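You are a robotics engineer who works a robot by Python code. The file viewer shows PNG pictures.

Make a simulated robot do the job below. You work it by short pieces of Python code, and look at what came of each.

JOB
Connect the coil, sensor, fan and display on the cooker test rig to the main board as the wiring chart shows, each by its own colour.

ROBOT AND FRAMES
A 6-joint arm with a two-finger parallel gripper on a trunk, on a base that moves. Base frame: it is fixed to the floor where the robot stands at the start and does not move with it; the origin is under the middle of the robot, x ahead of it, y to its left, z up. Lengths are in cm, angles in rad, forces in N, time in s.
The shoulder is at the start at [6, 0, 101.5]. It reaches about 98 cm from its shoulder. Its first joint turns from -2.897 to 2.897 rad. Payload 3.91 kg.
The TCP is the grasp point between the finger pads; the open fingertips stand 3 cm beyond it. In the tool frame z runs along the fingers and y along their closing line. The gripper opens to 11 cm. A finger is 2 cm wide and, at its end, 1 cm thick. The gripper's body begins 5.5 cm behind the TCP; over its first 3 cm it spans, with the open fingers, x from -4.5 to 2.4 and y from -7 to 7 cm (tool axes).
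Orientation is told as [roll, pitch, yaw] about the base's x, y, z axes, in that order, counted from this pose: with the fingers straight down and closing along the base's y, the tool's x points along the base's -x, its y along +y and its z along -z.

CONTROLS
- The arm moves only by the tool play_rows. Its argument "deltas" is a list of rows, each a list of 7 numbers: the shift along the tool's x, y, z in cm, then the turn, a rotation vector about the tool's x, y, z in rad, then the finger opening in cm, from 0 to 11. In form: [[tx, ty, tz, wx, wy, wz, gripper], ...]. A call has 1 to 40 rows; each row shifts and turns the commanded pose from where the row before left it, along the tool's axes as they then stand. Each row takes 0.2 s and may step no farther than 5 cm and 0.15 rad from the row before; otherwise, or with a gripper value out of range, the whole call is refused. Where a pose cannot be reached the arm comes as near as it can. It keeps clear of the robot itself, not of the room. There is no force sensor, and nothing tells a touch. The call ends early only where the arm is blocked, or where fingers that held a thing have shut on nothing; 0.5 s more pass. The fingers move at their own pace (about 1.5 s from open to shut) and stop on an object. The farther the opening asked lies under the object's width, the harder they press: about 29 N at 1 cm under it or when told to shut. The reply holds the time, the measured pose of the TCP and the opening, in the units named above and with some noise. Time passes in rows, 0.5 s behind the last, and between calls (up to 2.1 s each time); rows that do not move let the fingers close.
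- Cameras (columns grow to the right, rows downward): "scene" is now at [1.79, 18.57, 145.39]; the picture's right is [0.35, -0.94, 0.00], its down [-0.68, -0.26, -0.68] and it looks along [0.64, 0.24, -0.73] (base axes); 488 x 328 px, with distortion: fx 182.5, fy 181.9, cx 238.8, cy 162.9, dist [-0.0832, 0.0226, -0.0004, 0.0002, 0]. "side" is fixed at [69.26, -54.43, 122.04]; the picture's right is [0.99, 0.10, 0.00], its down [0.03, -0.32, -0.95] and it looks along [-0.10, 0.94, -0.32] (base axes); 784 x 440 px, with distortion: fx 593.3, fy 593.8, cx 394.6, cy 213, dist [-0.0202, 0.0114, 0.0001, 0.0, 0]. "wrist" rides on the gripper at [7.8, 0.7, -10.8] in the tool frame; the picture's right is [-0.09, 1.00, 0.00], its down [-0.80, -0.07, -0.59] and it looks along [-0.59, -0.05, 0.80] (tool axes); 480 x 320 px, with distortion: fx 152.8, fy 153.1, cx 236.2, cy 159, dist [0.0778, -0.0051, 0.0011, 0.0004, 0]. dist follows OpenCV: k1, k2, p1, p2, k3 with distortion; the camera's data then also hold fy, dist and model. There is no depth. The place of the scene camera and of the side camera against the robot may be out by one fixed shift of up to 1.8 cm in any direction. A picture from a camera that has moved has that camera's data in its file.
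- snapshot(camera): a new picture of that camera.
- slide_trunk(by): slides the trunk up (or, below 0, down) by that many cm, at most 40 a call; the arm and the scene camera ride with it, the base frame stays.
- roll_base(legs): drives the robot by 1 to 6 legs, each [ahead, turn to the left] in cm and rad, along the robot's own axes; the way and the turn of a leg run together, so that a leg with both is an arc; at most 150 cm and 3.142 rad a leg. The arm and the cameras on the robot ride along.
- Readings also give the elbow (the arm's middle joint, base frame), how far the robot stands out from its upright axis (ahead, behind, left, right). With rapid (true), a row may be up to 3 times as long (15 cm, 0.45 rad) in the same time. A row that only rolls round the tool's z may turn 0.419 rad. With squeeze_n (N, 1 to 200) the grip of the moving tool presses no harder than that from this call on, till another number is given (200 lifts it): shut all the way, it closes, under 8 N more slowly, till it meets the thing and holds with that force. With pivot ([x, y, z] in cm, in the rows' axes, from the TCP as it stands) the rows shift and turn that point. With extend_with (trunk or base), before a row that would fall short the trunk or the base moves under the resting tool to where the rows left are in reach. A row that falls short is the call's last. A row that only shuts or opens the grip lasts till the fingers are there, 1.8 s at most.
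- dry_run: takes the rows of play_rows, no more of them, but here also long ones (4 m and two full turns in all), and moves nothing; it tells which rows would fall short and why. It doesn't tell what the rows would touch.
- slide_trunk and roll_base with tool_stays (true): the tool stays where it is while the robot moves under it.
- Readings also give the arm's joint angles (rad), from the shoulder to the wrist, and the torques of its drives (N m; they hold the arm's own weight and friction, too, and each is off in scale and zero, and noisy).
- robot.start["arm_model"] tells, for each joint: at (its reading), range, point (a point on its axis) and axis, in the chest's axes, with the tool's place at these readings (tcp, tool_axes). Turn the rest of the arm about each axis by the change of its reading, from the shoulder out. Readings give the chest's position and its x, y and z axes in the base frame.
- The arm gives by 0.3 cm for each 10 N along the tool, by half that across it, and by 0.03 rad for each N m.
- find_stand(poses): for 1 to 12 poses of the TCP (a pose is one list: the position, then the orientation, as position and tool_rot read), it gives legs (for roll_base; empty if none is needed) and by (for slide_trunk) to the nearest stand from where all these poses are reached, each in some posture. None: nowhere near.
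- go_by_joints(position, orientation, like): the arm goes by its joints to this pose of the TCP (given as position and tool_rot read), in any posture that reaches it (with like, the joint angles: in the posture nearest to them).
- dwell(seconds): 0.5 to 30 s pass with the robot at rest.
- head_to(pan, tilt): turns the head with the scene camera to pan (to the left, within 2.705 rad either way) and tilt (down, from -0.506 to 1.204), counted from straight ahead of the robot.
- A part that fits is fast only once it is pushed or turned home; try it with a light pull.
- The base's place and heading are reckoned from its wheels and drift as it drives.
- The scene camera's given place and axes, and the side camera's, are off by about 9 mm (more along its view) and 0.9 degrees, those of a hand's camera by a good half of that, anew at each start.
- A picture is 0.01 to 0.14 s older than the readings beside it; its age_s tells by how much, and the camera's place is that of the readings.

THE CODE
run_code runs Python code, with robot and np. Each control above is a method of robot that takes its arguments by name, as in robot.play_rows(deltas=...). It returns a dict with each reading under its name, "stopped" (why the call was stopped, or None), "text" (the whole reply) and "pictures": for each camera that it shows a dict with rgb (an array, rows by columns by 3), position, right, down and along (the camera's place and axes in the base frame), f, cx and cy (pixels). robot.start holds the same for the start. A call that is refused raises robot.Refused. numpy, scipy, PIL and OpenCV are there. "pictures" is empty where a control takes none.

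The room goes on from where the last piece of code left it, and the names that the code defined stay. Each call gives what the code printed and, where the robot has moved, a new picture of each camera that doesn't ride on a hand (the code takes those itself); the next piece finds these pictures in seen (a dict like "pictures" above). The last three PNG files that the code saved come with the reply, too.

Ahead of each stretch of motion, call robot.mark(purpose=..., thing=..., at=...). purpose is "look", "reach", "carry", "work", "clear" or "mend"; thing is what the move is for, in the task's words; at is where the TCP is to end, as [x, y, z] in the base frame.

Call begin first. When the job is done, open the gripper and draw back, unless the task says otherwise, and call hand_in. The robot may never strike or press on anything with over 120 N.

Request:
begin()

```text
The code runs in /workdir/runs/start0.
time: 0.0
position: [33.22, 27.33, 114.7]
tool_rot: [0.0, 0.001, 0.0]
opening: 11.04
joint angles: [-0.785, -0.047, 0.0, 1.897, 0.0, 1.293, 0.785]
joint torques: [0.25, -8.83, 0.05, -9.07, 0.07, 0.08, -0.03]
elbow: [7.43, 1.45, 141.52]
trunk travel left (down, up): [-44.0, 17.0]
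robot x, y, heading: [-0.01, -0.02, -0.002]
stands out: [38.7, 26.0, 34.2, 26.3]
chest position: [-0.0, -0.06, 101.42]
chest axes: [[1.0, 0.0, 0.0], [0.0, 1.0, 0.0], [0.0, 0.0, 1.0]]
head pan, tilt: [0.361, 0.817]
at 0 s; pictures: scene, side
```

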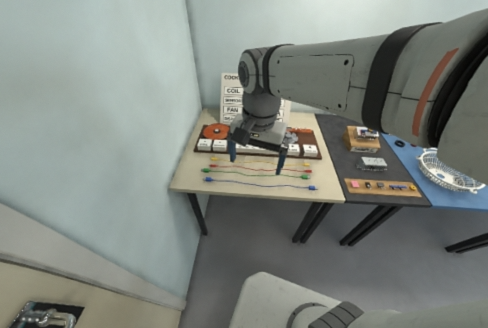

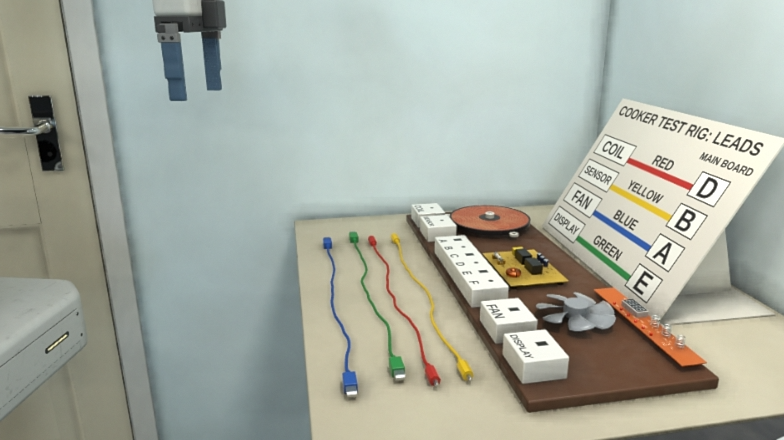

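```python
from PIL import Image
import cv2
s=robot.start
print(s.keys())
for k,v in s.items():
    if k!='pictures': print(k,v)
for k,p in s['pictures'].items():
    print(k,{a:b for a,b in p.items() if a!='rgb'})
def save(p,name,box=None,z=3):
    im=Image.fromarray(p['rgb'] if isinstance(p,dict) else p)
    if box: im=im.crop(box)
    im=im.resize((int(im.width*z),int(im.height*z)),Image.BICUBIC); im.save(name)
w=robot.snapshot(camera='wrist')
print(w['text'])
print({a:b for a,b in w['pictures']['wrist'].items() if a!='rgb'})
save(s['pictures']['side'],'a.png',(280,170,680,440),3.5)
save(s['pictures']['scene'],'b.png',(160,60,360,220),6)
save(w['pictures']['wrist'],'c.png',None,3)
```

```text
dict_keys(['stopped', 'text', 'time', 'position', 'tool_rot', 'opening', 'joint angles', 'joint torques', 'elbow', 'trunk travel left (down, up)', 'robot x, y, heading', 'stands out', 'chest position', 'chest axes', 'head pan, tilt', 'pictures', 'arm_model'])
stopped None
text time: 0.0
position: [33.22, 27.33, 114.7]
tool_rot: [0.0, 0.001, 0.0]
opening: 11.04
joint angles: [-0.785, -0.047, 0.0, 1.897, 0.0, 1.293, 0.785]
joint torques: [0.25, -8.83, 0.05, -9.07, 0.07, 0.08, -0.03]
elbow: [7.43, 1.45, 141.52]
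trunk travel left (down, up): [-44.0, 17.0]
robot x, y, heading: [-0.01, -0.02, -0.002]
stands out: [38.7, 26.0, 34.2, 26.3]
chest position: [-0.0, -0.06, 101.42]
chest axes: [[1.0, 0.0, 0.0], [0.0, 1.0, 0.0], [0.0, 0.0, 1.0]]
head pan, tilt: [0.361, 0.817]
time 0.0
position [33.22, 27.33, 114.7]
tool_rot [0.0, 0.001, 0.0]
opening 11.04
joint angles [-0.785, -0.047, 0.0, 1.897, 0.0, 1.293, 0.785]
joint torques [0.25, -8.83, 0.05, -9.07, 0.07, 0.08, -0.03]
elbow [7.43, 1.45, 141.52]
trunk travel left (down, up) [-44.0, 17.0]
robot x, y, heading [-0.01, -0.02, -0.002]
stands out [38.7, 26.0, 34.2, 26.3]
chest position [-0.0, -0.06, 101.42]
chest axes [[1.0, 0.0, 0.0], [0.0, 1.0, 0.0], [0.0, 0.0, 1.0]]
head pan, tilt [0.361, 0.817]
arm_model {'at': [-0.78592, -0.04765, 0.0, 1.8963, 0.0, 1.29294, 0.78592], 'range': [[-2.86234, 2.86234], [-1.46608, 2.05949], [0.0, 0.0], [0.03491, 2.56563], [-2.86234, 2.86234], [-2.00713, 2.00713], [-3.00197, 3.00197]], 'point': [[6.0, 0.0, -15.98], [6.0, 0.0, 0.02], [5.59, -0.41, 12.0], [7.32, 1.31, 40.15], [16.1, 10.1, 40.54], [33.2, 27.22, 33.64], [33.2, 27.22, 26.64]], 'axis': [[0.0, 0.0, -1.0], [-0.7075, 0.7067, 0.0], [0.0, 0.0, 0.0], [-0.7075, 0.7067, 0.0], [0.6796, 0.6804, -0.2742], [-0.7075, 0.7067, 0.0], [0.0001, 0.0, -1.0]], 'slides': [False, False, False, False, False, False, False], 'tcp': [33.2, 27.22, 13.14], 'tool_axes': [[-1.0, 0.0001, -0.0001], [0.0001, 1.0, 0.0], [0.0001, 0.0, -1.0]]}
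scene {'position': array([  1.79,  18.57, 145.39]), 'right': array([ 0.3533, -0.9355,  0.    ]), 'down': array([-0.6822, -0.2577, -0.6843]), 'along': array([ 0.6402,  0.2417, -0.7292]), 'f': 182.5, 'cx': 238.8, 'cy': 162.9, 'fy': 181.9, 'dist': array([-0.0832,  0.0226, -0.0004,  0.0002,  0.    ]), 'model': 'radial', 'age_s': 0.138}
wrist {'position': array([ 25.65,  27.79, 125.4 ]), 'right': array([ 0.0876,  0.9961, -0.0013]), 'down': array([ 0.8008, -0.0697,  0.5948]), 'along': array([ 0.5925, -0.0531, -0.8038]), 'f': 152.8, 'cx': 236.2, 'cy': 159.0, 'fy': 153.1, 'dist': array([ 0.0778, -0.0051,  0.0011,  0.0004,  0.    ]), 'model': 'radial', 'age_s': 0.134}
side {'position': array([ 69.26, -54.43, 122.04]), 'right': array([0.9949, 0.1013, 0.    ]), 'down': array([ 0.0324, -0.3183, -0.9474]), 'along': array([-0.0959,  0.9426, -0.3199]), 'f': 593.3, 'cx': 394.6, 'cy': 213.0, 'fy': 593.8, 'dist': array([-0.0202,  0.0114,  0.0001,  0.    ,  0.    ]), 'model': 'radial', 'age_s': 0.127}
taken
{'position': array([ 25.65,  27.79, 125.4 ]), 'right': array([ 0.0876,  0.9961, -0.0013]), 'down': array([ 0.8008, -0.0697,  0.5948]), 'along': array([ 0.5925, -0.0531, -0.8038]), 'f': 152.8, 'cx': 236.2, 'cy': 159.0, 'fy': 153.1, 'dist': array([ 0.0778, -0.0051,  0.0011,  0.0004,  0.    ]), 'model': 'radial', 'age_s': 0.134}
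at 0 s; pictures: a.png, b.png, c.png
```

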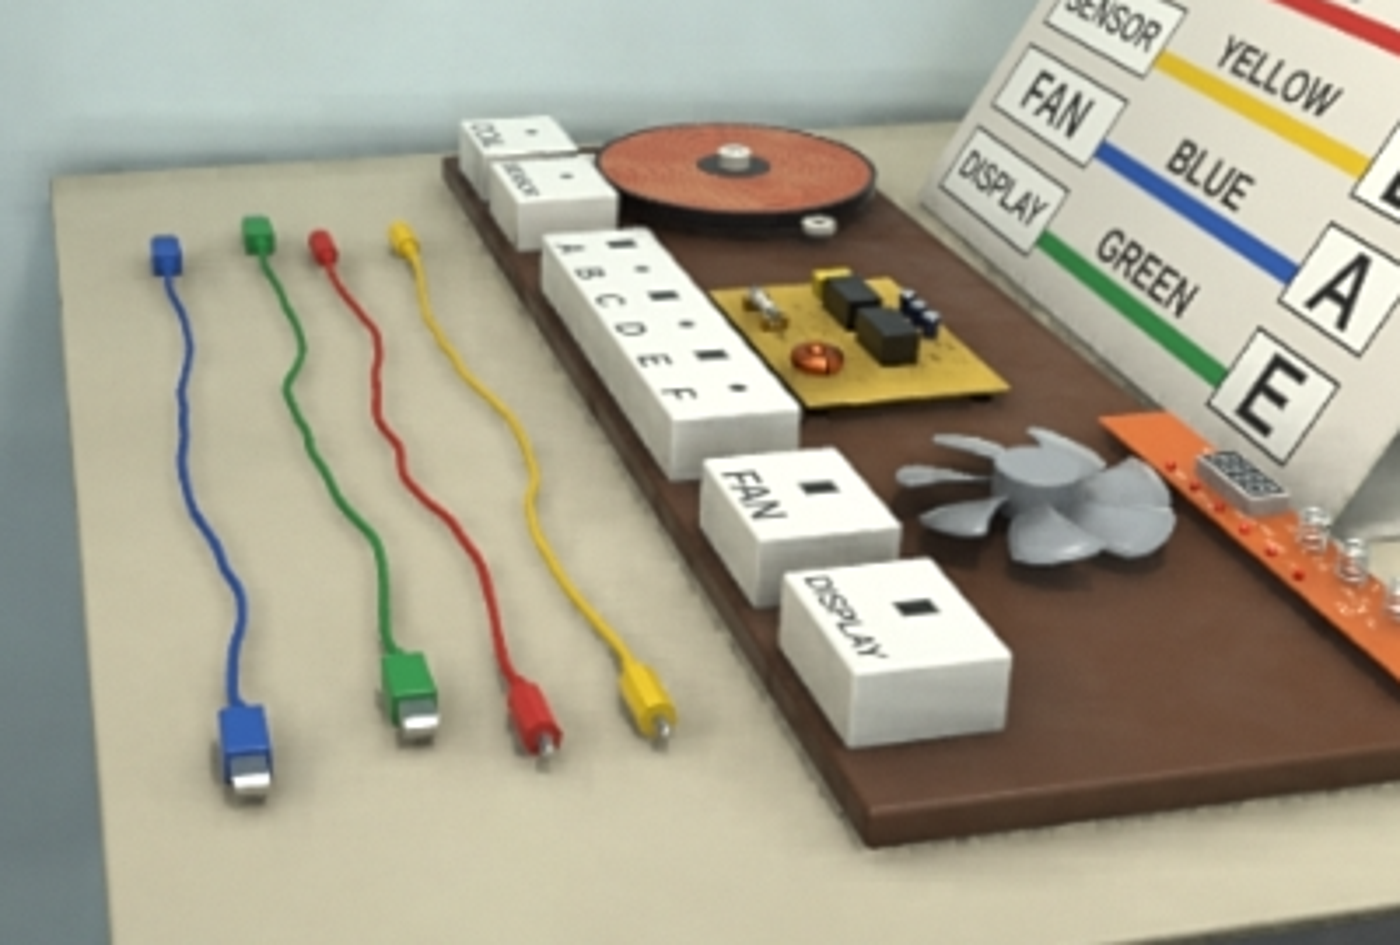

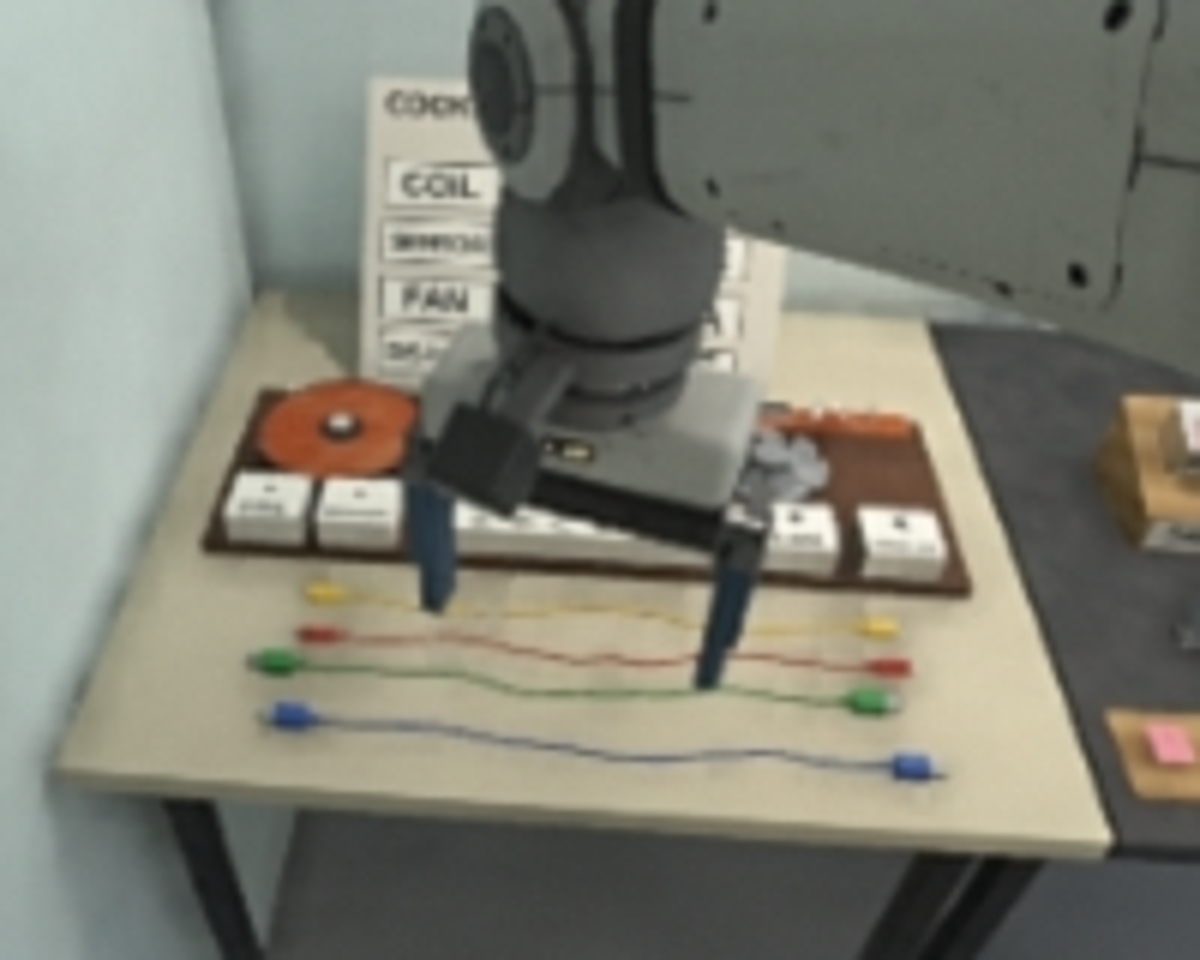

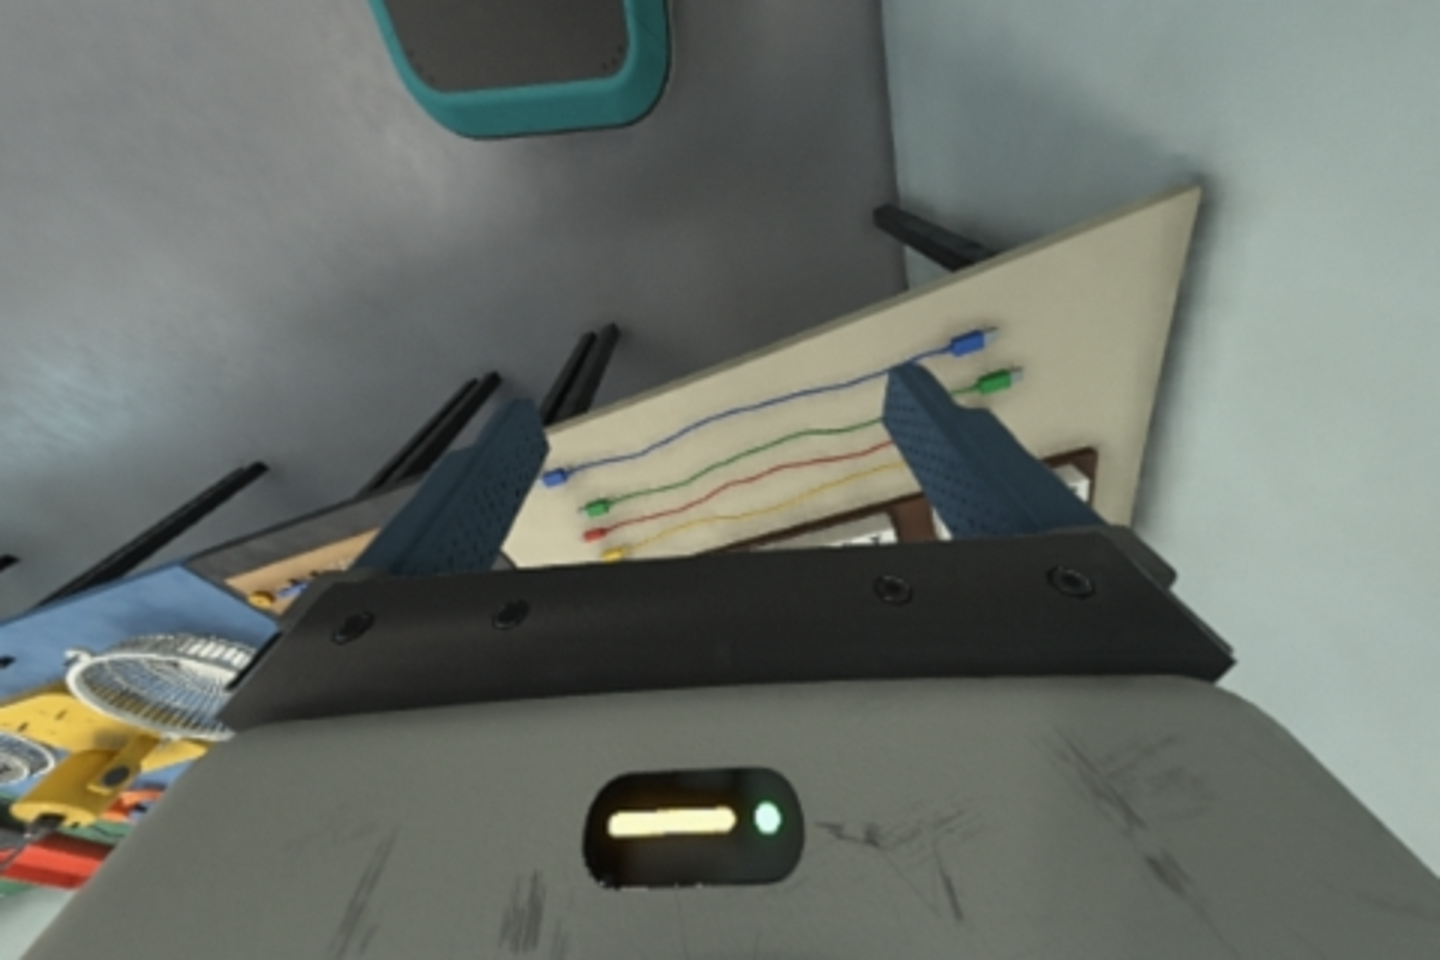

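```python
import time
from scipy.spatial.transform import Rotation as Rot
from scipy.optimize import least_squares
def KD(p):
    return np.array([[p['f'],0,p['cx']],[0,p['fy'],p['cy']],[0,0,1.]]), np.array(p['dist'],float)
def Rc(p):
    R=np.array([p['right'],p['down'],p['along']],float).T
    u,_,vt=np.linalg.svd(R); return u@vt
def proj(p,X):
    X=np.atleast_2d(np.array(X,float)); K,D=KD(p)
    Xc=(X-p['position'])@Rc(p)
    uv,_=cv2.projectPoints(Xc,np.zeros(3),np.zeros(3),K,D)
    return uv.reshape(-1,2)
def ray(p,uv):
    K,D=KD(p)
    n=cv2.undistortPointsIter(np.array(uv,float).reshape(-1,1,2),K,D,None,None,(3,100,1e-9)).reshape(-1,2)
    d=np.c_[n,np.ones(len(n))]@Rc(p).T
    d/=np.linalg.norm(d,axis=1)[:,None]
    return d
def onz(p,uv,z):
    d=ray(p,uv); t=(z-p['position'][2])/d[:,2]
    return p['position']+d*t[:,None]
def tri(obs):
    A=np.zeros((3,3));b=np.zeros(3)
    for p,uv in obs:
        d=ray(p,uv)[0];M=np.eye(3)-np.outer(d,d);A+=M;b+=M@p['position']
    X=np.linalg.solve(A,b)
    return X,[np.round(proj(p,X)[0]-uv,1) for p,uv in obs]
def snap(cam,n=1):
    ims=[]
    for i in range(n):
        p=robot.snapshot(camera=cam)['pictures'][cam]; ims.append(p['rgb'].astype(float))
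    p=dict(p); p['rgbf']=np.mean(ims,0); p['rgb']=p['rgbf'].round().astype(np.uint8); return p
def view(p,name,box=None,z=4,grid=None,pts=None,gamma=1):
    a=p['rgb'] if isinstance(p,dict) else p
    if box is None: box=(0,0,a.shape[1],a.shape[0])
    x0,y0,x1,y1=[int(v) for v in box]
    x0=max(x0,0);y0=max(y0,0);x1=min(x1,a.shape[1]);y1=min(y1,a.shape[0])
    c=a[y0:y1,x0:x1]
    if gamma!=1: c=(255*(c/255.)**gamma).astype(np.uint8)
    im=cv2.resize(c,None,fx=z,fy=z,interpolation=cv2.INTER_CUBIC).copy()
    f=lambda u,v:(int(round((u-x0+.5)*z-.5)),int(round((v-y0+.5)*z-.5)))
    if grid:
        for u in range(-(-x0//grid)*grid,x1,grid):
            X=f(u,0)[0]; cv2.line(im,(X,0),(X,8),(255,0,255),1); cv2.putText(im,str(u),(X+2,20),0,.45,(255,0,255),1)
            for v in range(-(-y0//grid)*grid,y1,grid): cv2.circle(im,f(u,v),1,(255,0,255),-1)
        for v in range(-(-y0//grid)*grid,y1,grid):
            Y=f(0,v)[1]; cv2.line(im,(0,Y),(8,Y),(255,0,255),1); cv2.putText(im,str(v),(10,Y+4),0,.45,(255,0,255),1)
    if pts is not None:
        for u,v in pts: cv2.drawMarker(im,f(u,v),(0,255,255),cv2.MARKER_CROSS,9,1)
    if name: Image.fromarray(im).save(name)
    return im
t=time.time()
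S0=snap('side',8);C0=snap('scene',8);W0=snap('wrist',8)
print(time.time()-t)
view(S0,'a.png',(320,330,500,420),8,10)
view(S0,'b.png',(400,190,580,400),6,10)
view(S0,'c.png',(540,80,784,330),4)
```

```text
8.328995943069458
at 0 s; pictures: a.png, b.png, c.png
```

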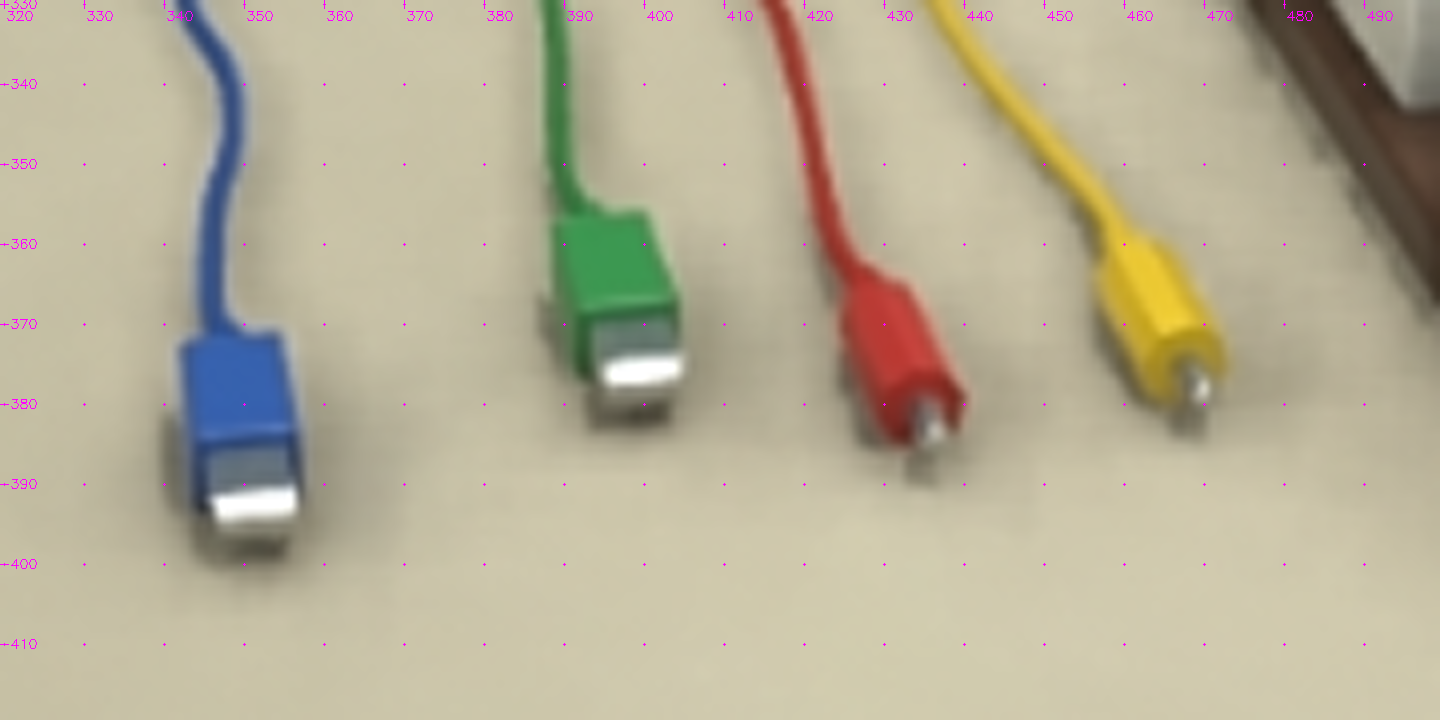

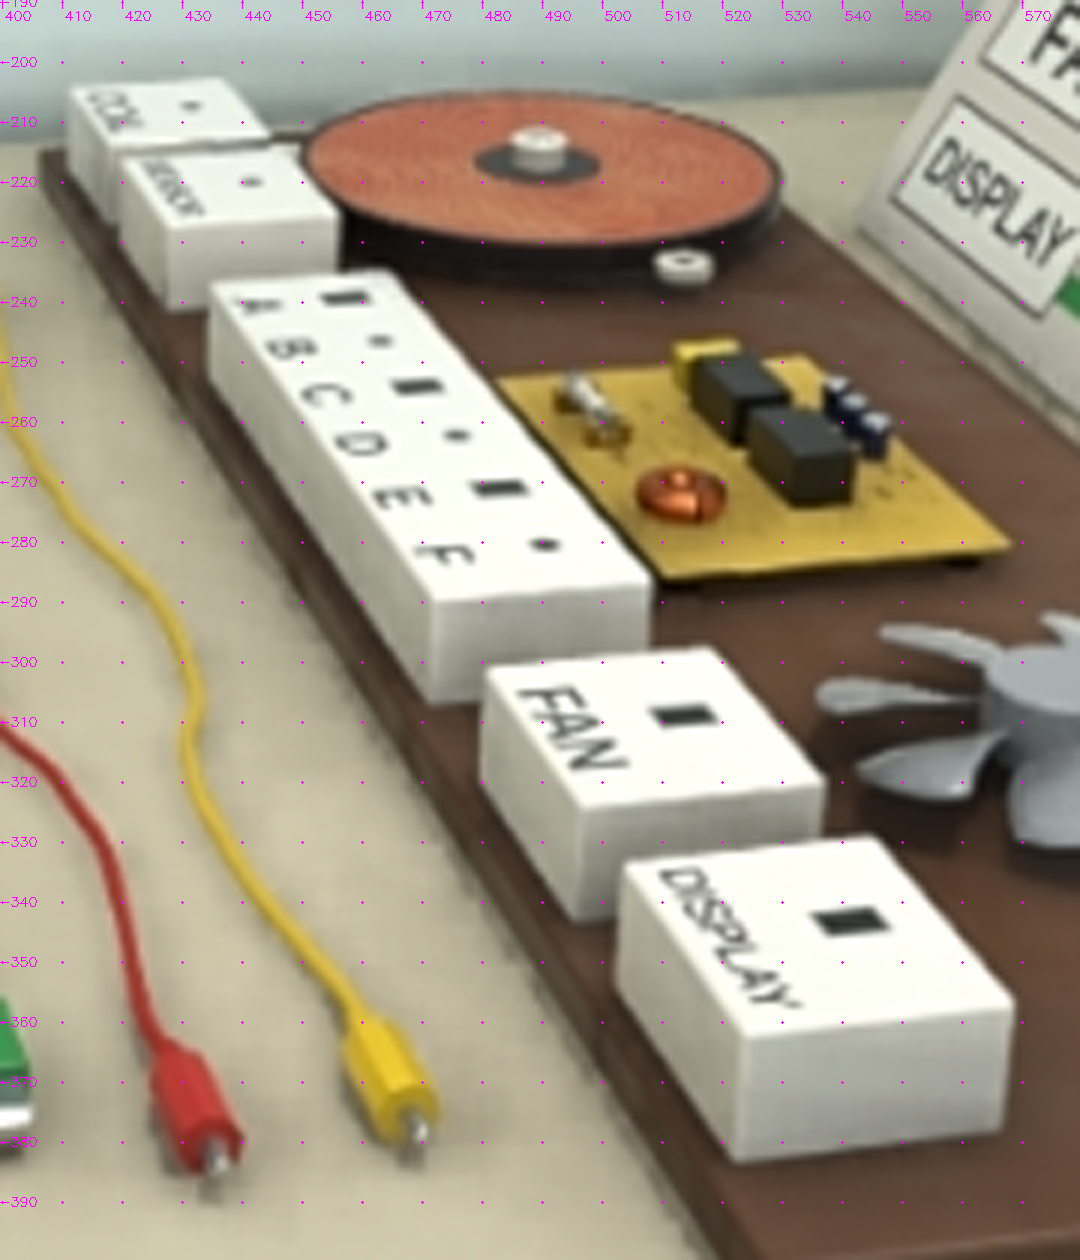

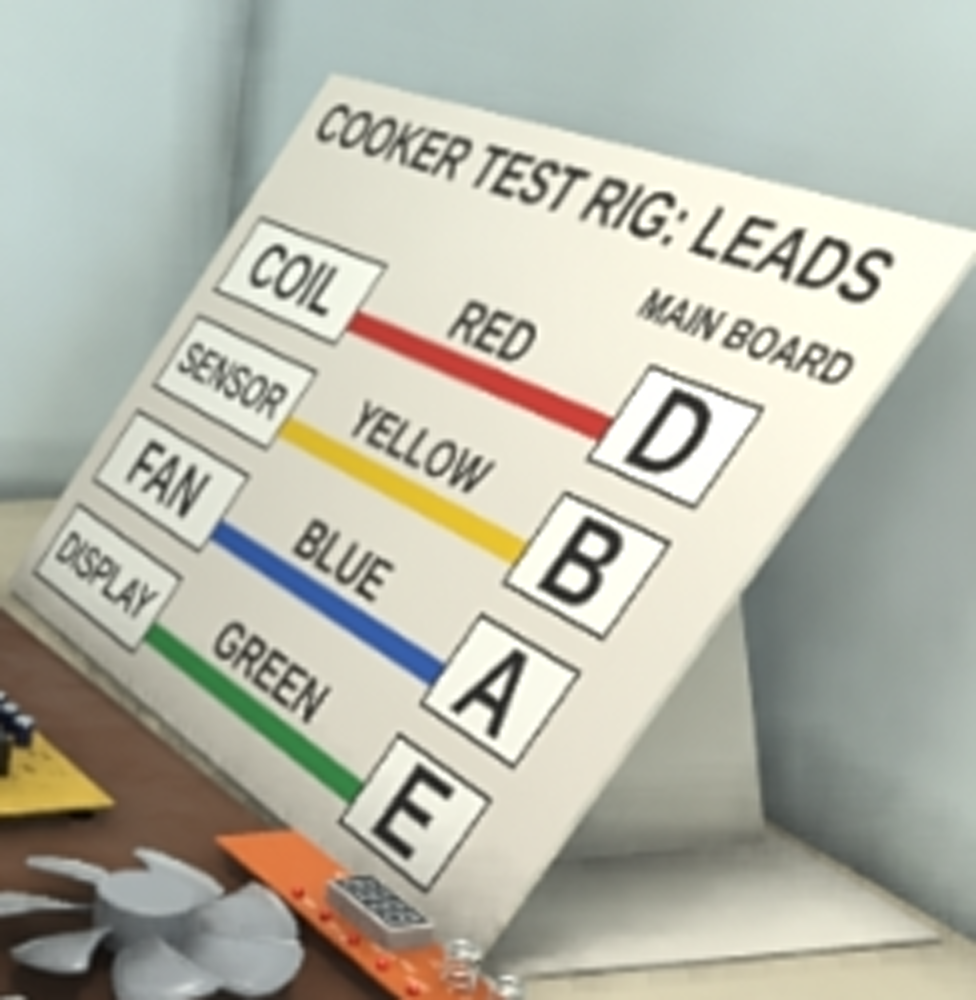

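```python
view(C0,'a.png',(180,115,350,210),8,10)
view(W0,'b.png',(170,50,410,200),6,10)
view(S0,'c.png',(285,195,465,275),8,10)
```

```text
at 0 s; pictures: a.png, b.png, c.png
```

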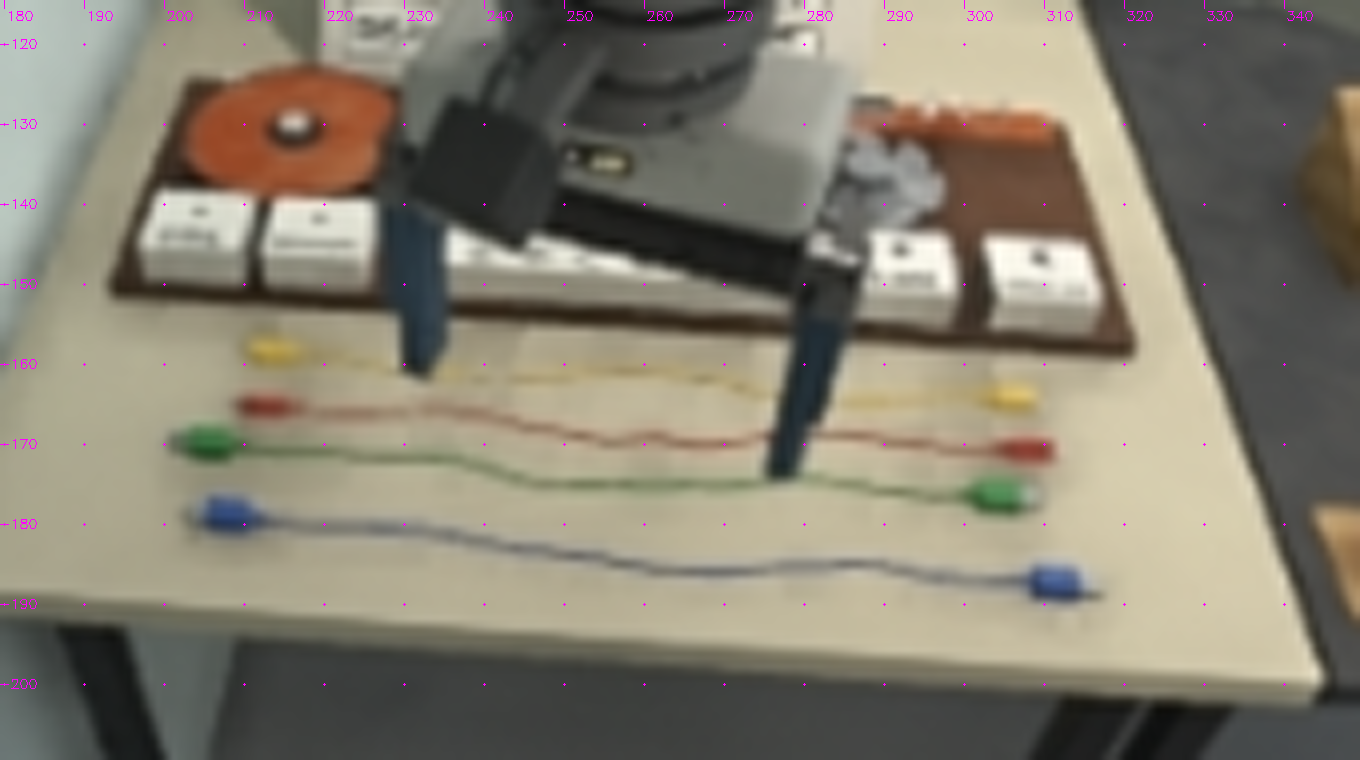

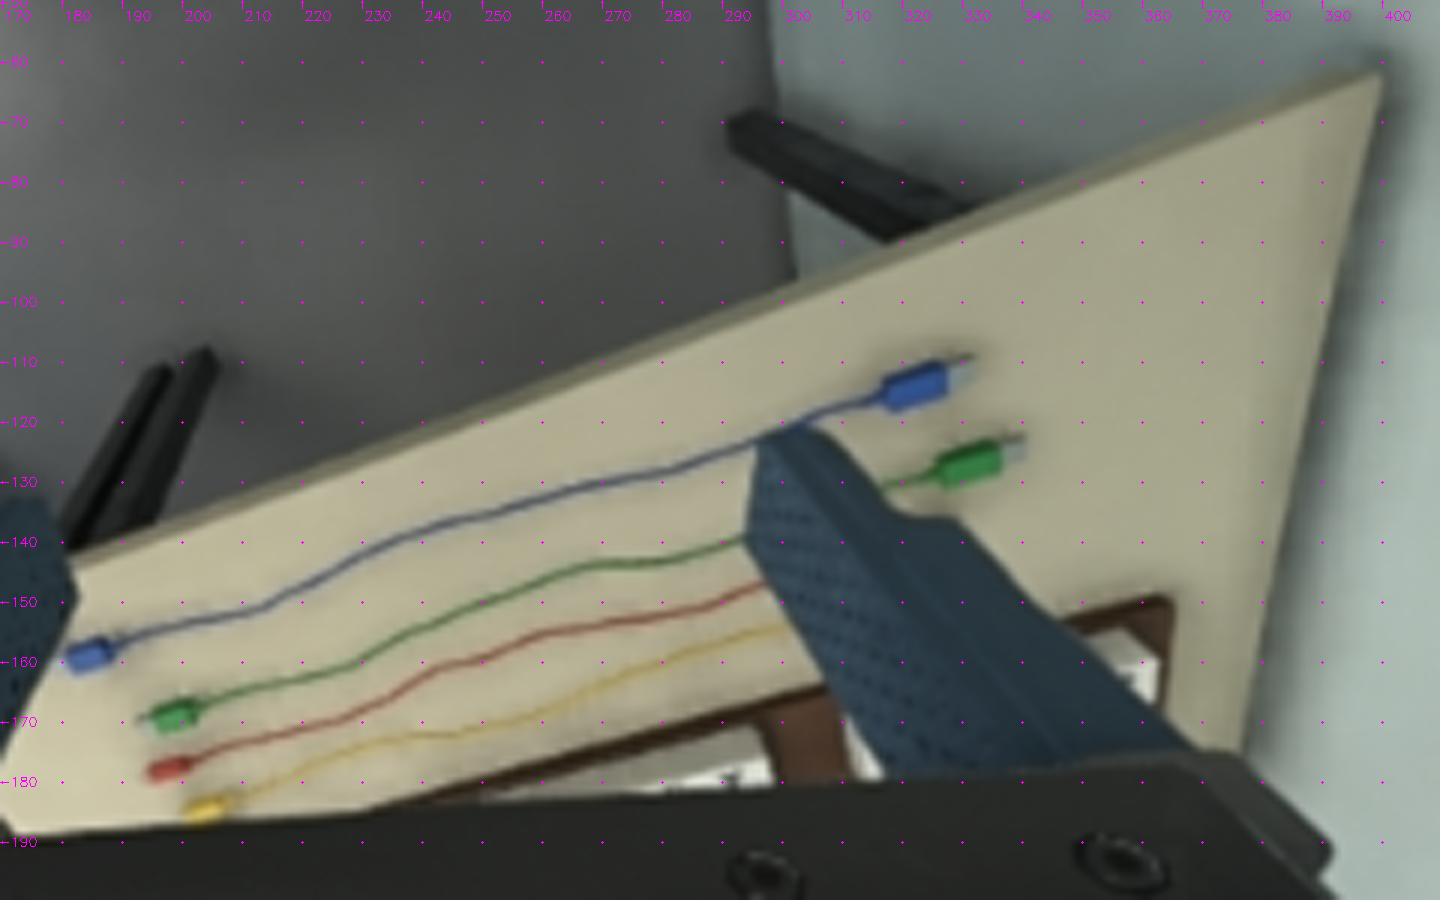

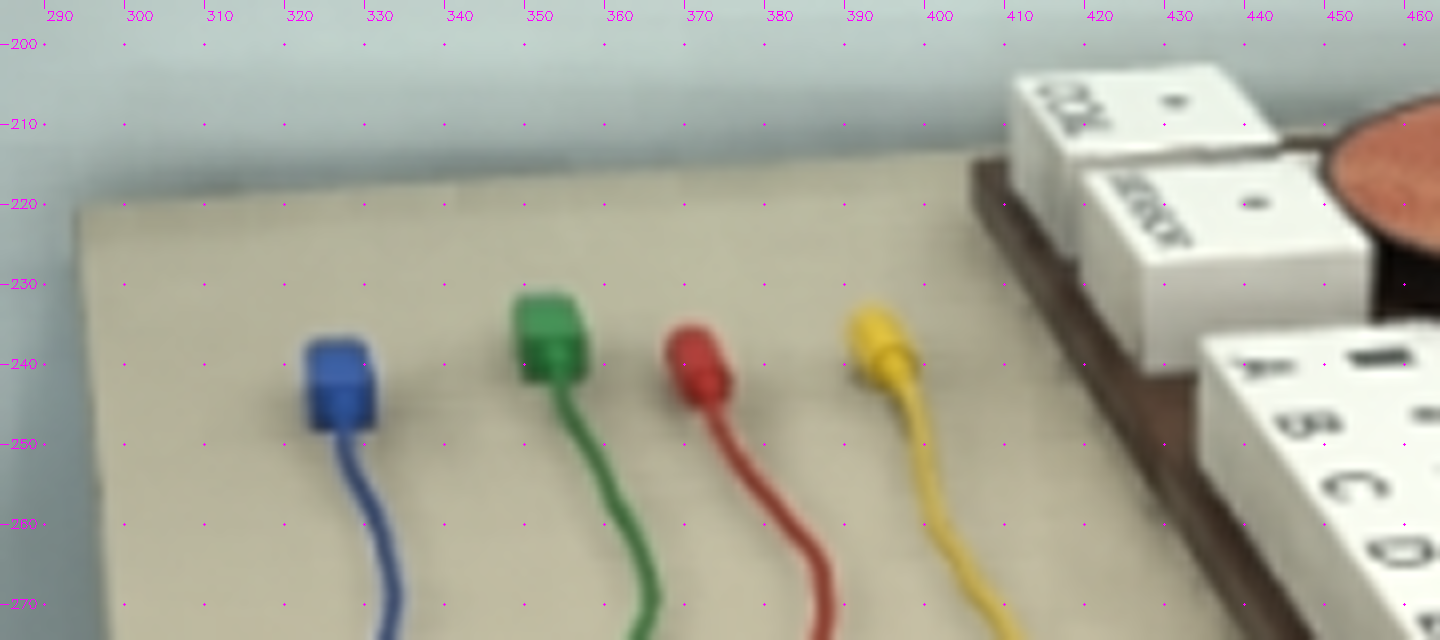

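```python
O={
'bR':[(S0,(349.5,382.3)),(C0,(311.3,187.3)),(W0,(184.3,159))],
'gR':[(S0,(396.5,366.5)),(C0,(304,176.5)),(W0,(198.5,169))],
'rR':[(S0,(432,374.5)),(C0,(308,170.8)),(W0,(197.3,177.9))],
'yR':[(S0,(464.5,369.5)),(C0,(306,164)),(W0,(203.7,184.7))],
'bL':[(S0,(327,242.7)),(C0,(207.7,178.7)),(W0,(322.3,114))],
'gL':[(S0,(353.3,236.7)),(C0,(205.7,169.7)),(W0,(331.3,127))],
'rL':[(S0,(371.7,240.3)),(C0,(212.2,165.3))],
'yL':[(S0,(394.7,237.8)),(C0,(213.5,158.3))],
'coil':[(S0,(431.3,207.2)),(C0,(204.4,140.9))],
'sensor':[(S0,(441.3,219.8)),(C0,(219.4,141.8))],
'fan':[(S0,(513.7,308.7)),(C0,(292,145.6))],
'disp':[(S0,(541.3,343)),(C0,(309.4,146.7))],
'tabL':[(S0,(294.5,220.5)),(W0,(399.7,62))],
'brdL':[(S0,(406,214.7)),(C0,(193.3,150)),(W0,(365,150.5))],
'brdR':[(S0,(528.5,404)),(C0,(321.3,157.3))],
}
for k,o in O.items():
    X,r=tri(o);print(k,X.round(2),r)
```

```text
bR [57.46  5.43 79.75] [array([-2.2,  2.8]), array([-0.9, -1.3]), array([-0.9, -0.3])]
gR [62.73  9.37 79.69] [array([-2.2,  3. ]), array([-1. , -1.4]), array([-1. , -0.2])]
rR [67.18  7.92 79.73] [array([-2.7,  3.5]), array([-0.8, -1.6]), array([-0.8, -0.4])]
yR [71.26  9.49 79.75] [array([-1.8,  2.9]), array([-1. , -1.4]), array([-1.2, -0.3])]
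bL [45.16 51.02 79.67] [array([-0.9,  0.2]), array([-1.6, -0.6]), array([-3.1,  1. ])]
gL [49.7  54.57 79.74] [array([-1. ,  0.2]), array([-1.8, -0.6]), array([-3.6,  1. ])]
rL [53.69 52.13 79.82] [array([-1.3,  1.4]), array([-0.1, -0.7])]
yL [58.08 53.54 80.  ] [array([-1.1,  1.3]), array([-0.1, -0.6])]
coil [64.81 61.76 83.81] [array([-1.1,  1.4]), array([-0.1, -0.7])]
sensor [67.04 54.09 83.77] [array([-1.3,  1.7]), array([-0.1, -0.8])]
fan [77.6  17.97 83.95] [array([-2.8,  3.4]), array([-0.1, -1.2])]
disp [80.1   9.36 83.95] [array([-3.5,  4.2]), array([-0.1, -1.3])]
tabL [34.41 67.35 78.15] [array([-0.1,  0.1]), array([0.1, 0.1])]
brdL [59.14 66.91 80.51] [array([-1.2,  0.2]), array([-1.8, -0.7]), array([-4.2,  0.8])]
brdR [78.1   2.17 80.5 ] [array([-3.3,  3.7]), array([-0.1, -1.1])]
at 0 s; pictures: none, as the robot has not moved
```

```python
th=np.arctan2(80.1-64.81,61.76-9.36);print(th)
def Rz(a): return Rot.from_rotvec([0,0,a]).as_matrix()
RG=Rz(th)
for k,o in O.items():
    X,r=tri(o);print(k,(X@RG).round(2))
sk={'coil':(431.3,207.2),'sensor':(441.3,219.8),'A':(457,239.2),'B':(463,246.4),'C':(469,254),'D':(475.7,262),'E':(482.8,271),'F':(490.4,280.3),'fan':(513.7,308.7),'disp':(541.3,343),
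'm1':(434.5,236.8),'m2':(464,234.6),'m3':(508,286.3),'m4':(471.7,289.7),'d1':(503.3,333.3),'d2':(545,329),'d3':(568.5,356.7),'d4':(523.7,362.3)}
for k,uv in sk.items(): print(k,(onz(S0,uv,84.1)[0]@RG).round(2))
Wt=dict(W0);Wt.update(position=np.array([7.8,.7,-10.8]),right=np.array([-0.0876,0.9961,0.0013]),down=np.array([-0.8008,-0.0697,-0.5948]),along=np.array([-0.5925,-0.0531,0.8038]))
for uv in [(220,725),(330,585),(1100,535),(1235,660),(1215,685)]:
    print(uv,onz(Wt,np.array(uv)/3,-5.5).round(2))
for uv in [(528,398),(550,447),(890,370),(883,420),(915,362),(508,402)]:
    print(uv,onz(Wt,np.array(uv)/3,3).round(2))
view(S0,'a.png',(110,0,280,120),8,10)
view(C0,'b.png',None,3,20)
print(tri([(S0,(68,281)),(C0,(255,273))]))
```

```text
0.28391135710648824
bR [ 56.68 -10.89  79.75]
gR [62.84 -8.57 79.69]
rR [ 66.71 -11.22  79.73]
yR [ 71.07 -10.85  79.75]
bL [57.64 36.32 79.67]
gL [62.99 38.46 79.74]
rL [66.14 35.   79.82]
yL [70.75 35.13 80.  ]
coil [79.52 41.13 83.81]
sensor [79.51 33.15 83.77]
fan [79.53 -4.48 83.95]
disp [ 79.51 -13.45  83.95]
tabL [51.9  55.02 78.15]
brdL [75.51 47.66 80.51]
brdR [ 75.58 -19.8   80.5 ]
coil [79.74 41.14 84.1 ]
sensor [79.76 33.16 84.1 ]
A [79.86 22.61 84.1 ]
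B [79.91 19.13 84.1 ]
C [79.92 15.7  84.1 ]
D [79.98 12.29 84.1 ]
E [79.99  8.73 84.1 ]
F [80.03  5.29 84.1 ]
fan [80.15 -3.89 84.1 ]
disp [ 80.2  -12.87  84.1 ]
m1 [76.23 24.48 84.1 ]
m2 [81.74 24.59 84.1 ]
m3 [81.88  2.85 84.1 ]
m4 [76.31  2.74 84.1 ]
d1 [76.47 -9.82 84.1 ]
d2 [82.05 -9.79 84.1 ]
d3 [ 82.08 -16.3   84.1 ]
d4 [ 76.49 -16.44  84.1 ]
(220, 725) [[ -1.63 -10.42  -5.5 ]]
(330, 585) [[ 2.24 -6.05 -5.5 ]]
(1100, 535) [[ 2.32  6.1  -5.5 ]]
(1235, 660) [[-0.99  9.44 -5.5 ]]
(1215, 685) [[-1.83  9.52 -5.5 ]]
(528, 398) [[ 1.36 -5.84  3.  ]]
(550, 447) [[-0.57 -5.7   3.  ]]
(890, 370) [[1.31 5.85 3.  ]]
(883, 420) [[-0.49  5.89  3.  ]]
(915, 362) [[1.5  6.56 3.  ]]
(508, 402) [[ 1.26 -6.53  3.  ]]
(array([14.47366265, 18.24047886, 85.42827077]), [array([ 1. , -0.4]), array([0.2, 0.5])])
at 0 s; pictures: a.png, b.png
```

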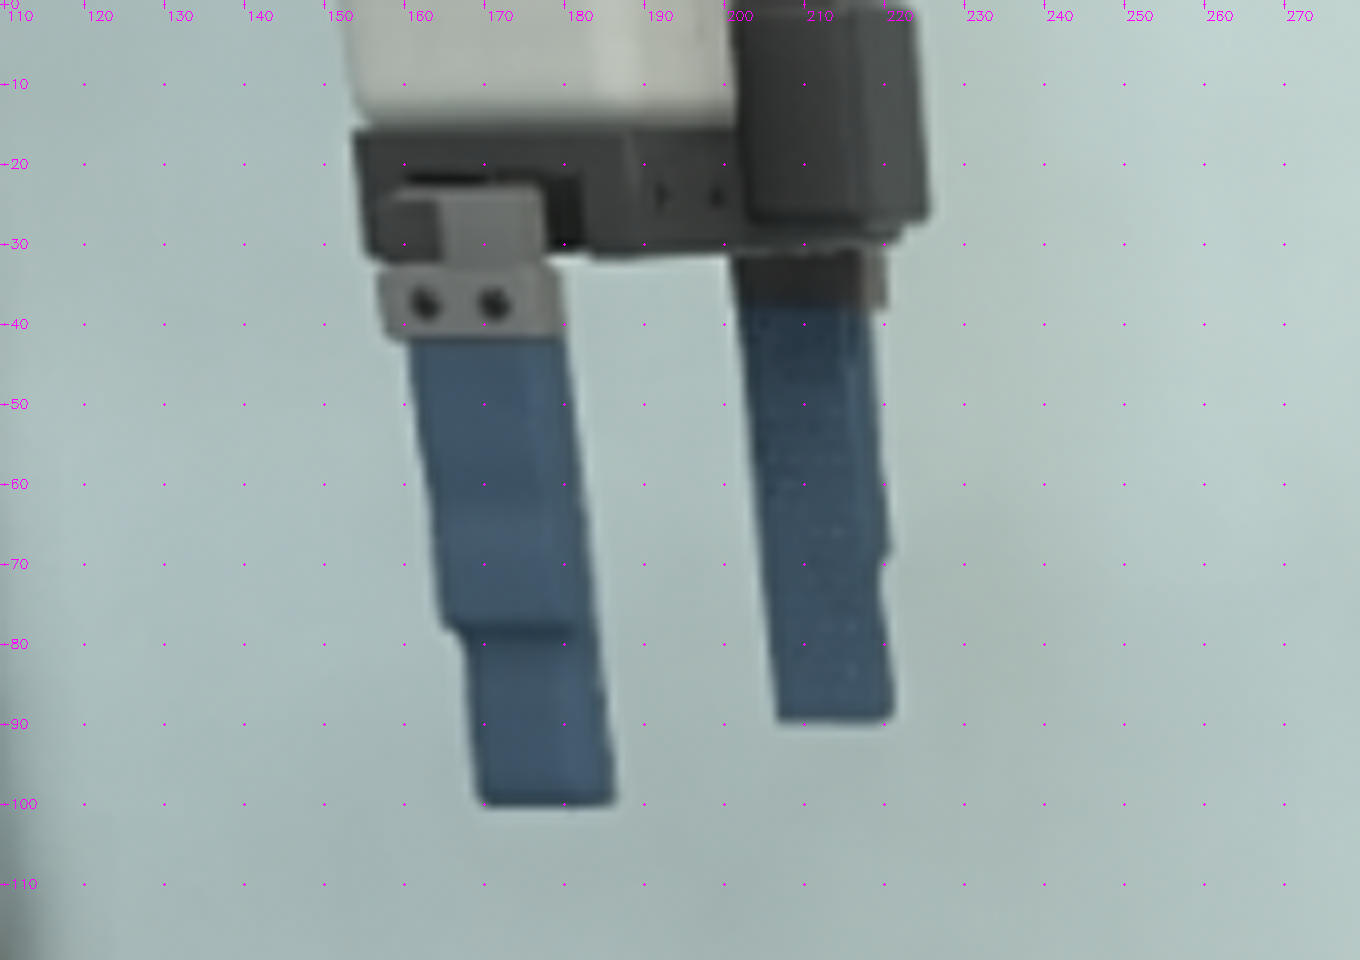

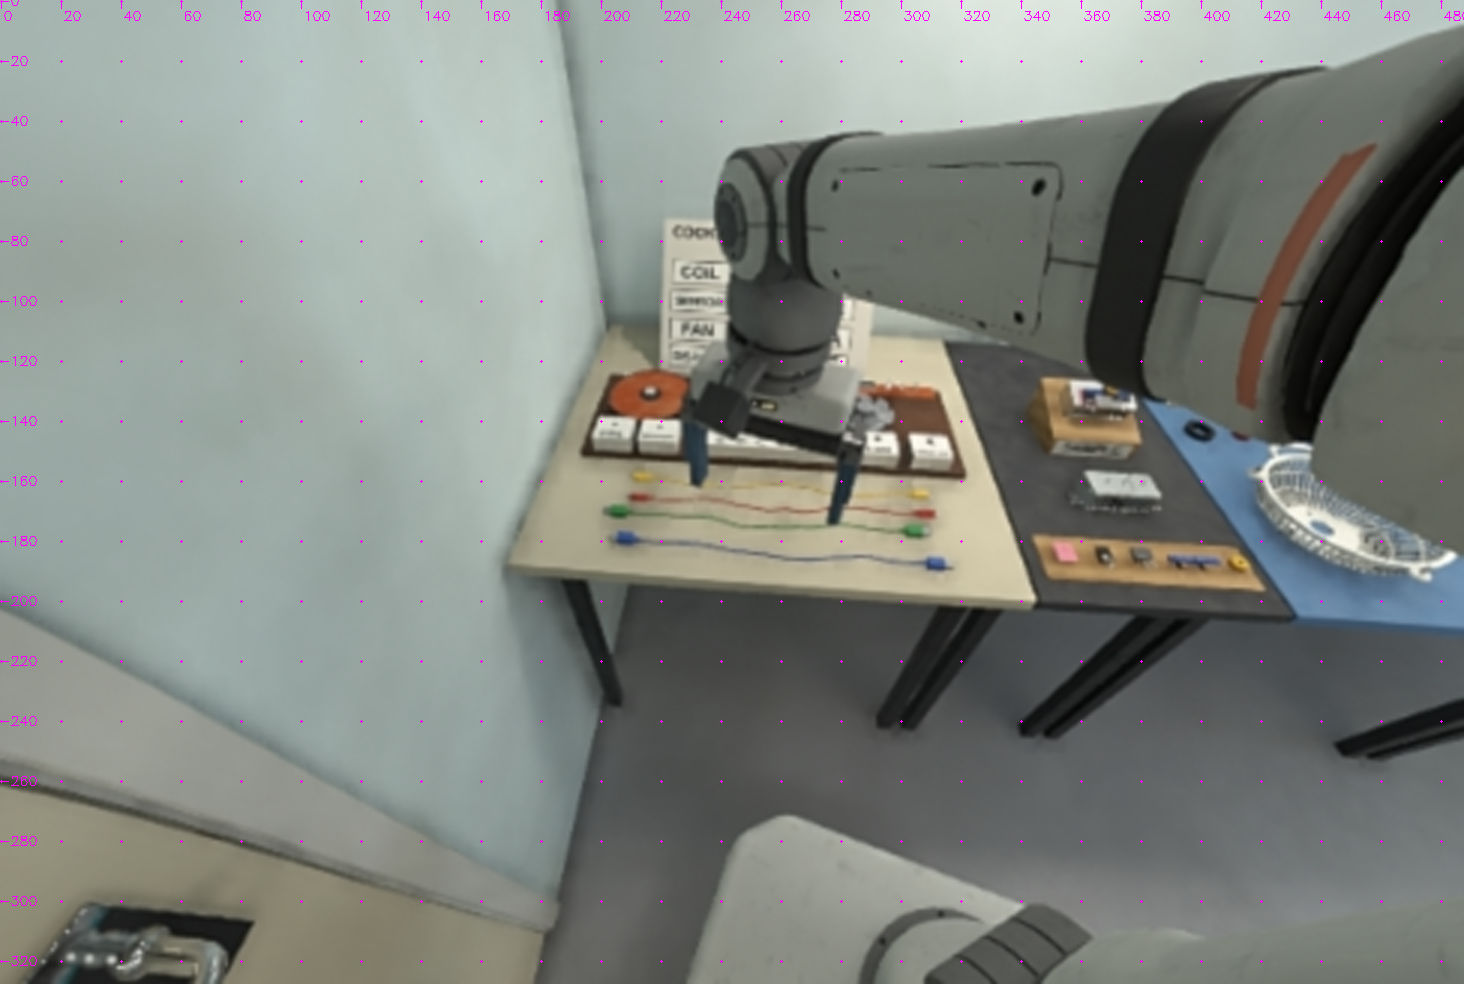

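```python
AM=robot.start['arm_model'];q0=np.array(AM['at']);JR=np.array(AM['range']);JI=[0,1,3,4,5,6]
def ortho(R):
    u,_,vt=np.linalg.svd(R);return u@vt
AX=[np.array(a)/(np.linalg.norm(a) or 1) for a in AM['axis']];PT=np.array(AM['point'])
def rv(v): return cv2.Rodrigues(np.array(v,float))[0]
def lg(R): return Rot.from_matrix(R).as_rotvec()
def fk(q,full=False):
    R=np.eye(3);t=np.zeros(3);pts=[];axs=[]
    for i in JI:
        pts.append(R@PT[i]+t);axs.append(R@AX[i])
        Ri=rv(AX[i]*(q[i]-q0[i]));t=t+R@(PT[i]-Ri@PT[i]);R=R@Ri
    p=R@np.array(AM['tcp'])+t;Rt=R@ortho(np.array(AM['tool_axes']).T)
    return (p,Rt,np.array(pts),np.array(axs)) if full else (p,Rt)
def ik(p,R,q):
    q=np.array(q,float)
    for it in range(40):
        a,B,pts,axs=fk(q,True);e=np.r_[(p-a)/30,lg(R@B.T)]
        if np.abs(e).max()<1e-4: return q,True
        J=np.r_[np.cross(axs,a-pts).T/30,axs.T]
        d=np.linalg.solve(J.T@J+1e-4*np.eye(6),J.T@e);d*=min(1,.3/np.abs(d).max());q[JI]+=d
    return q,False
R0=np.diag([-1.,1,-1]);D=np.pi/180
def ori(psi,pitch):
    # rig frame; psi: azimuth of the camera side; pitch>0: fingers point toward psi
    return Rz((psi-180)*D)@R0@rv([0,pitch*D,0])
print(ori(90,60).round(2))
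seq=[('rR',(66.7,-11,81),270,58),('D',(79.5,12,88),230,-32),('rL',(66,34,81),90,58),('coil',(78.5,41,88),180,-32),
('yL',(70.8,34,81),90,42),('B',(78.5,19,88),150,-48),('yR',(71,-10,81),270,42),('sen',(78.5,33,88),180,-48),
('bL',(57.6,35,81),90,60),('A',(79.5,24,88),90,-30),('bR',(56.7,-10,81),270,60),('fan',(79.5,-5,88),270,-30),
('gR',(62.8,-7,81),270,60),('E',(79.5,7,88),270,-30),('gL',(63,37,81),90,60),('disp',(79.5,-14,88),270,-30)]
def evalstand(u,v,hd,dz,pr=False):
    Rb=Rz(hd-th);c=np.array([u,v,101.42+dz]);q=q0.copy()
    p,R=fk(q);prev=np.r_[Rb@p+c,180+(hd-th)/D,0];mm=9;tot=0;m6=9;mx=0
    for n,P,psi,pit in seq:
        cur=np.r_[P,psi,pit]
        for s_ in np.linspace(0,1,13)[1:]:
            x=prev+(cur-prev)*s_;x[2]+=9*np.sin(np.pi*s_)
            qn,ok=ik(Rb.T@(x[:3]-c),Rb.T@ori(x[3],x[4]),q)
            if not ok: return None
            tot+=np.abs(qn-q).sum();mx=max(mx,np.abs(qn-q).max());q=qn
            mm=min(mm,np.minimum(q-JR[:,0],JR[:,1]-q)[JI].min());m6=min(m6,abs(q[5]))
        if pr: print(n,q.round(2),(Rb@fk(q,True)[2][[2,4]].T).T.round(0)+c)
        prev=cur
    return np.round([mm,m6,mx,tot],2)
for u in (14,20,26):
  for v in (2,12):
    for dz in (-20,-10,0,10):
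        print(u,v,dz,evalstand(u,v,.5,dz))
# bulge outline
for uv,xt in [((202.5,27),-2.3),((218,27),-4.5),((225.5,26),-4.5),((154.5,31),2.3),((189,31.5),-2.3),((222,29),-2.3),((169.5,100),.9),((206.5,89.5),.9)]:
    d=ray(S0,uv)[0];t=(33.2-xt-S0['position'][0])/d[0];print(uv,(S0['position']+d*t-[33.2,27.2,114.6]).round(1))
```

```text
[[-0.    1.   -0.  ]
 [ 0.5   0.    0.87]
 [ 0.87  0.   -0.5 ]]
14 2 -20 [  0.26   0.5    0.62 104.8 ]
14 2 -10 [  0.23   0.31   0.83 107.69]
14 2 0 [  0.27   0.16   1.35 114.86]
14 2 10 [-2.4600e+00  1.0000e-01  1.3600e+00  1.2007e+02]
14 12 -20 [  0.21   0.37   0.86 105.45]
14 12 -10 [  0.23   0.17   1.14 110.63]
14 12 0 [-2.4200e+00  1.0000e-01  1.2400e+00  1.1547e+02]
14 12 10 [-2.4800e+00  7.0000e-02  2.0100e+00  1.2475e+02]
20 2 -20 [1.000e-01 4.900e-01 6.100e-01 1.046e+02]
20 2 -10 [5.0000e-02 3.1000e-01 9.3000e-01 1.1106e+02]
20 2 0 [1.0000e-01 1.2000e-01 1.2800e+00 1.2168e+02]
20 2 10 [-2.5700e+00  3.0000e-02  2.1500e+00  1.2976e+02]
20 12 -20 [1.0000e-01 3.7000e-01 9.0000e-01 1.0597e+02]
20 12 -10 [6.0000e-02 1.6000e-01 1.3700e+00 1.1485e+02]
20 12 0 [-2.520e+00  2.000e-02  1.830e+00  1.237e+02]
20 12 10 [-4.9600e+00  4.0000e-02  2.3300e+00  1.3879e+02]
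26 2 -20 [-6.0000e-02  5.0000e-01  6.2000e-01  1.0598e+02]
26 2 -10 [-1.1000e-01  3.1000e-01  9.5000e-01  1.1581e+02]
26 2 0 [-6.0000e-02  1.4000e-01  1.7600e+00  1.3029e+02]
26 2 10 [-1.7900e+00  7.0000e-02  1.5500e+00  1.3766e+02]
26 12 -20 [-6.0000e-02  3.8000e-01  8.8000e-01  1.0785e+02]
26 12 -10 [-1.1000e-01  1.8000e-01  1.5800e+00  1.2026e+02]
26 12 0 [-2.6100e+00  6.0000e-02  2.3800e+00  1.3295e+02]
26 12 10 [-5.1500e+00  1.3000e-01  2.1900e+00  1.4966e+02]
(202.5, 27) [ 2.3 -2.3  5.7]
(218, 27) [ 4.5 -2.4  5.7]
(225.5, 26) [4.5 0.3 5.8]
(154.5, 31) [-2.3 -6.5  5.3]
(189, 31.5) [ 2.3 -6.6  5.3]
(222, 29) [2.3 4.6 5.3]
(169.5, 100) [-0.9 -7.5 -3.2]
(206.5, 89.5) [-0.9  4.5 -3.4]
at 0 s; pictures: none, as the robot has not moved
```

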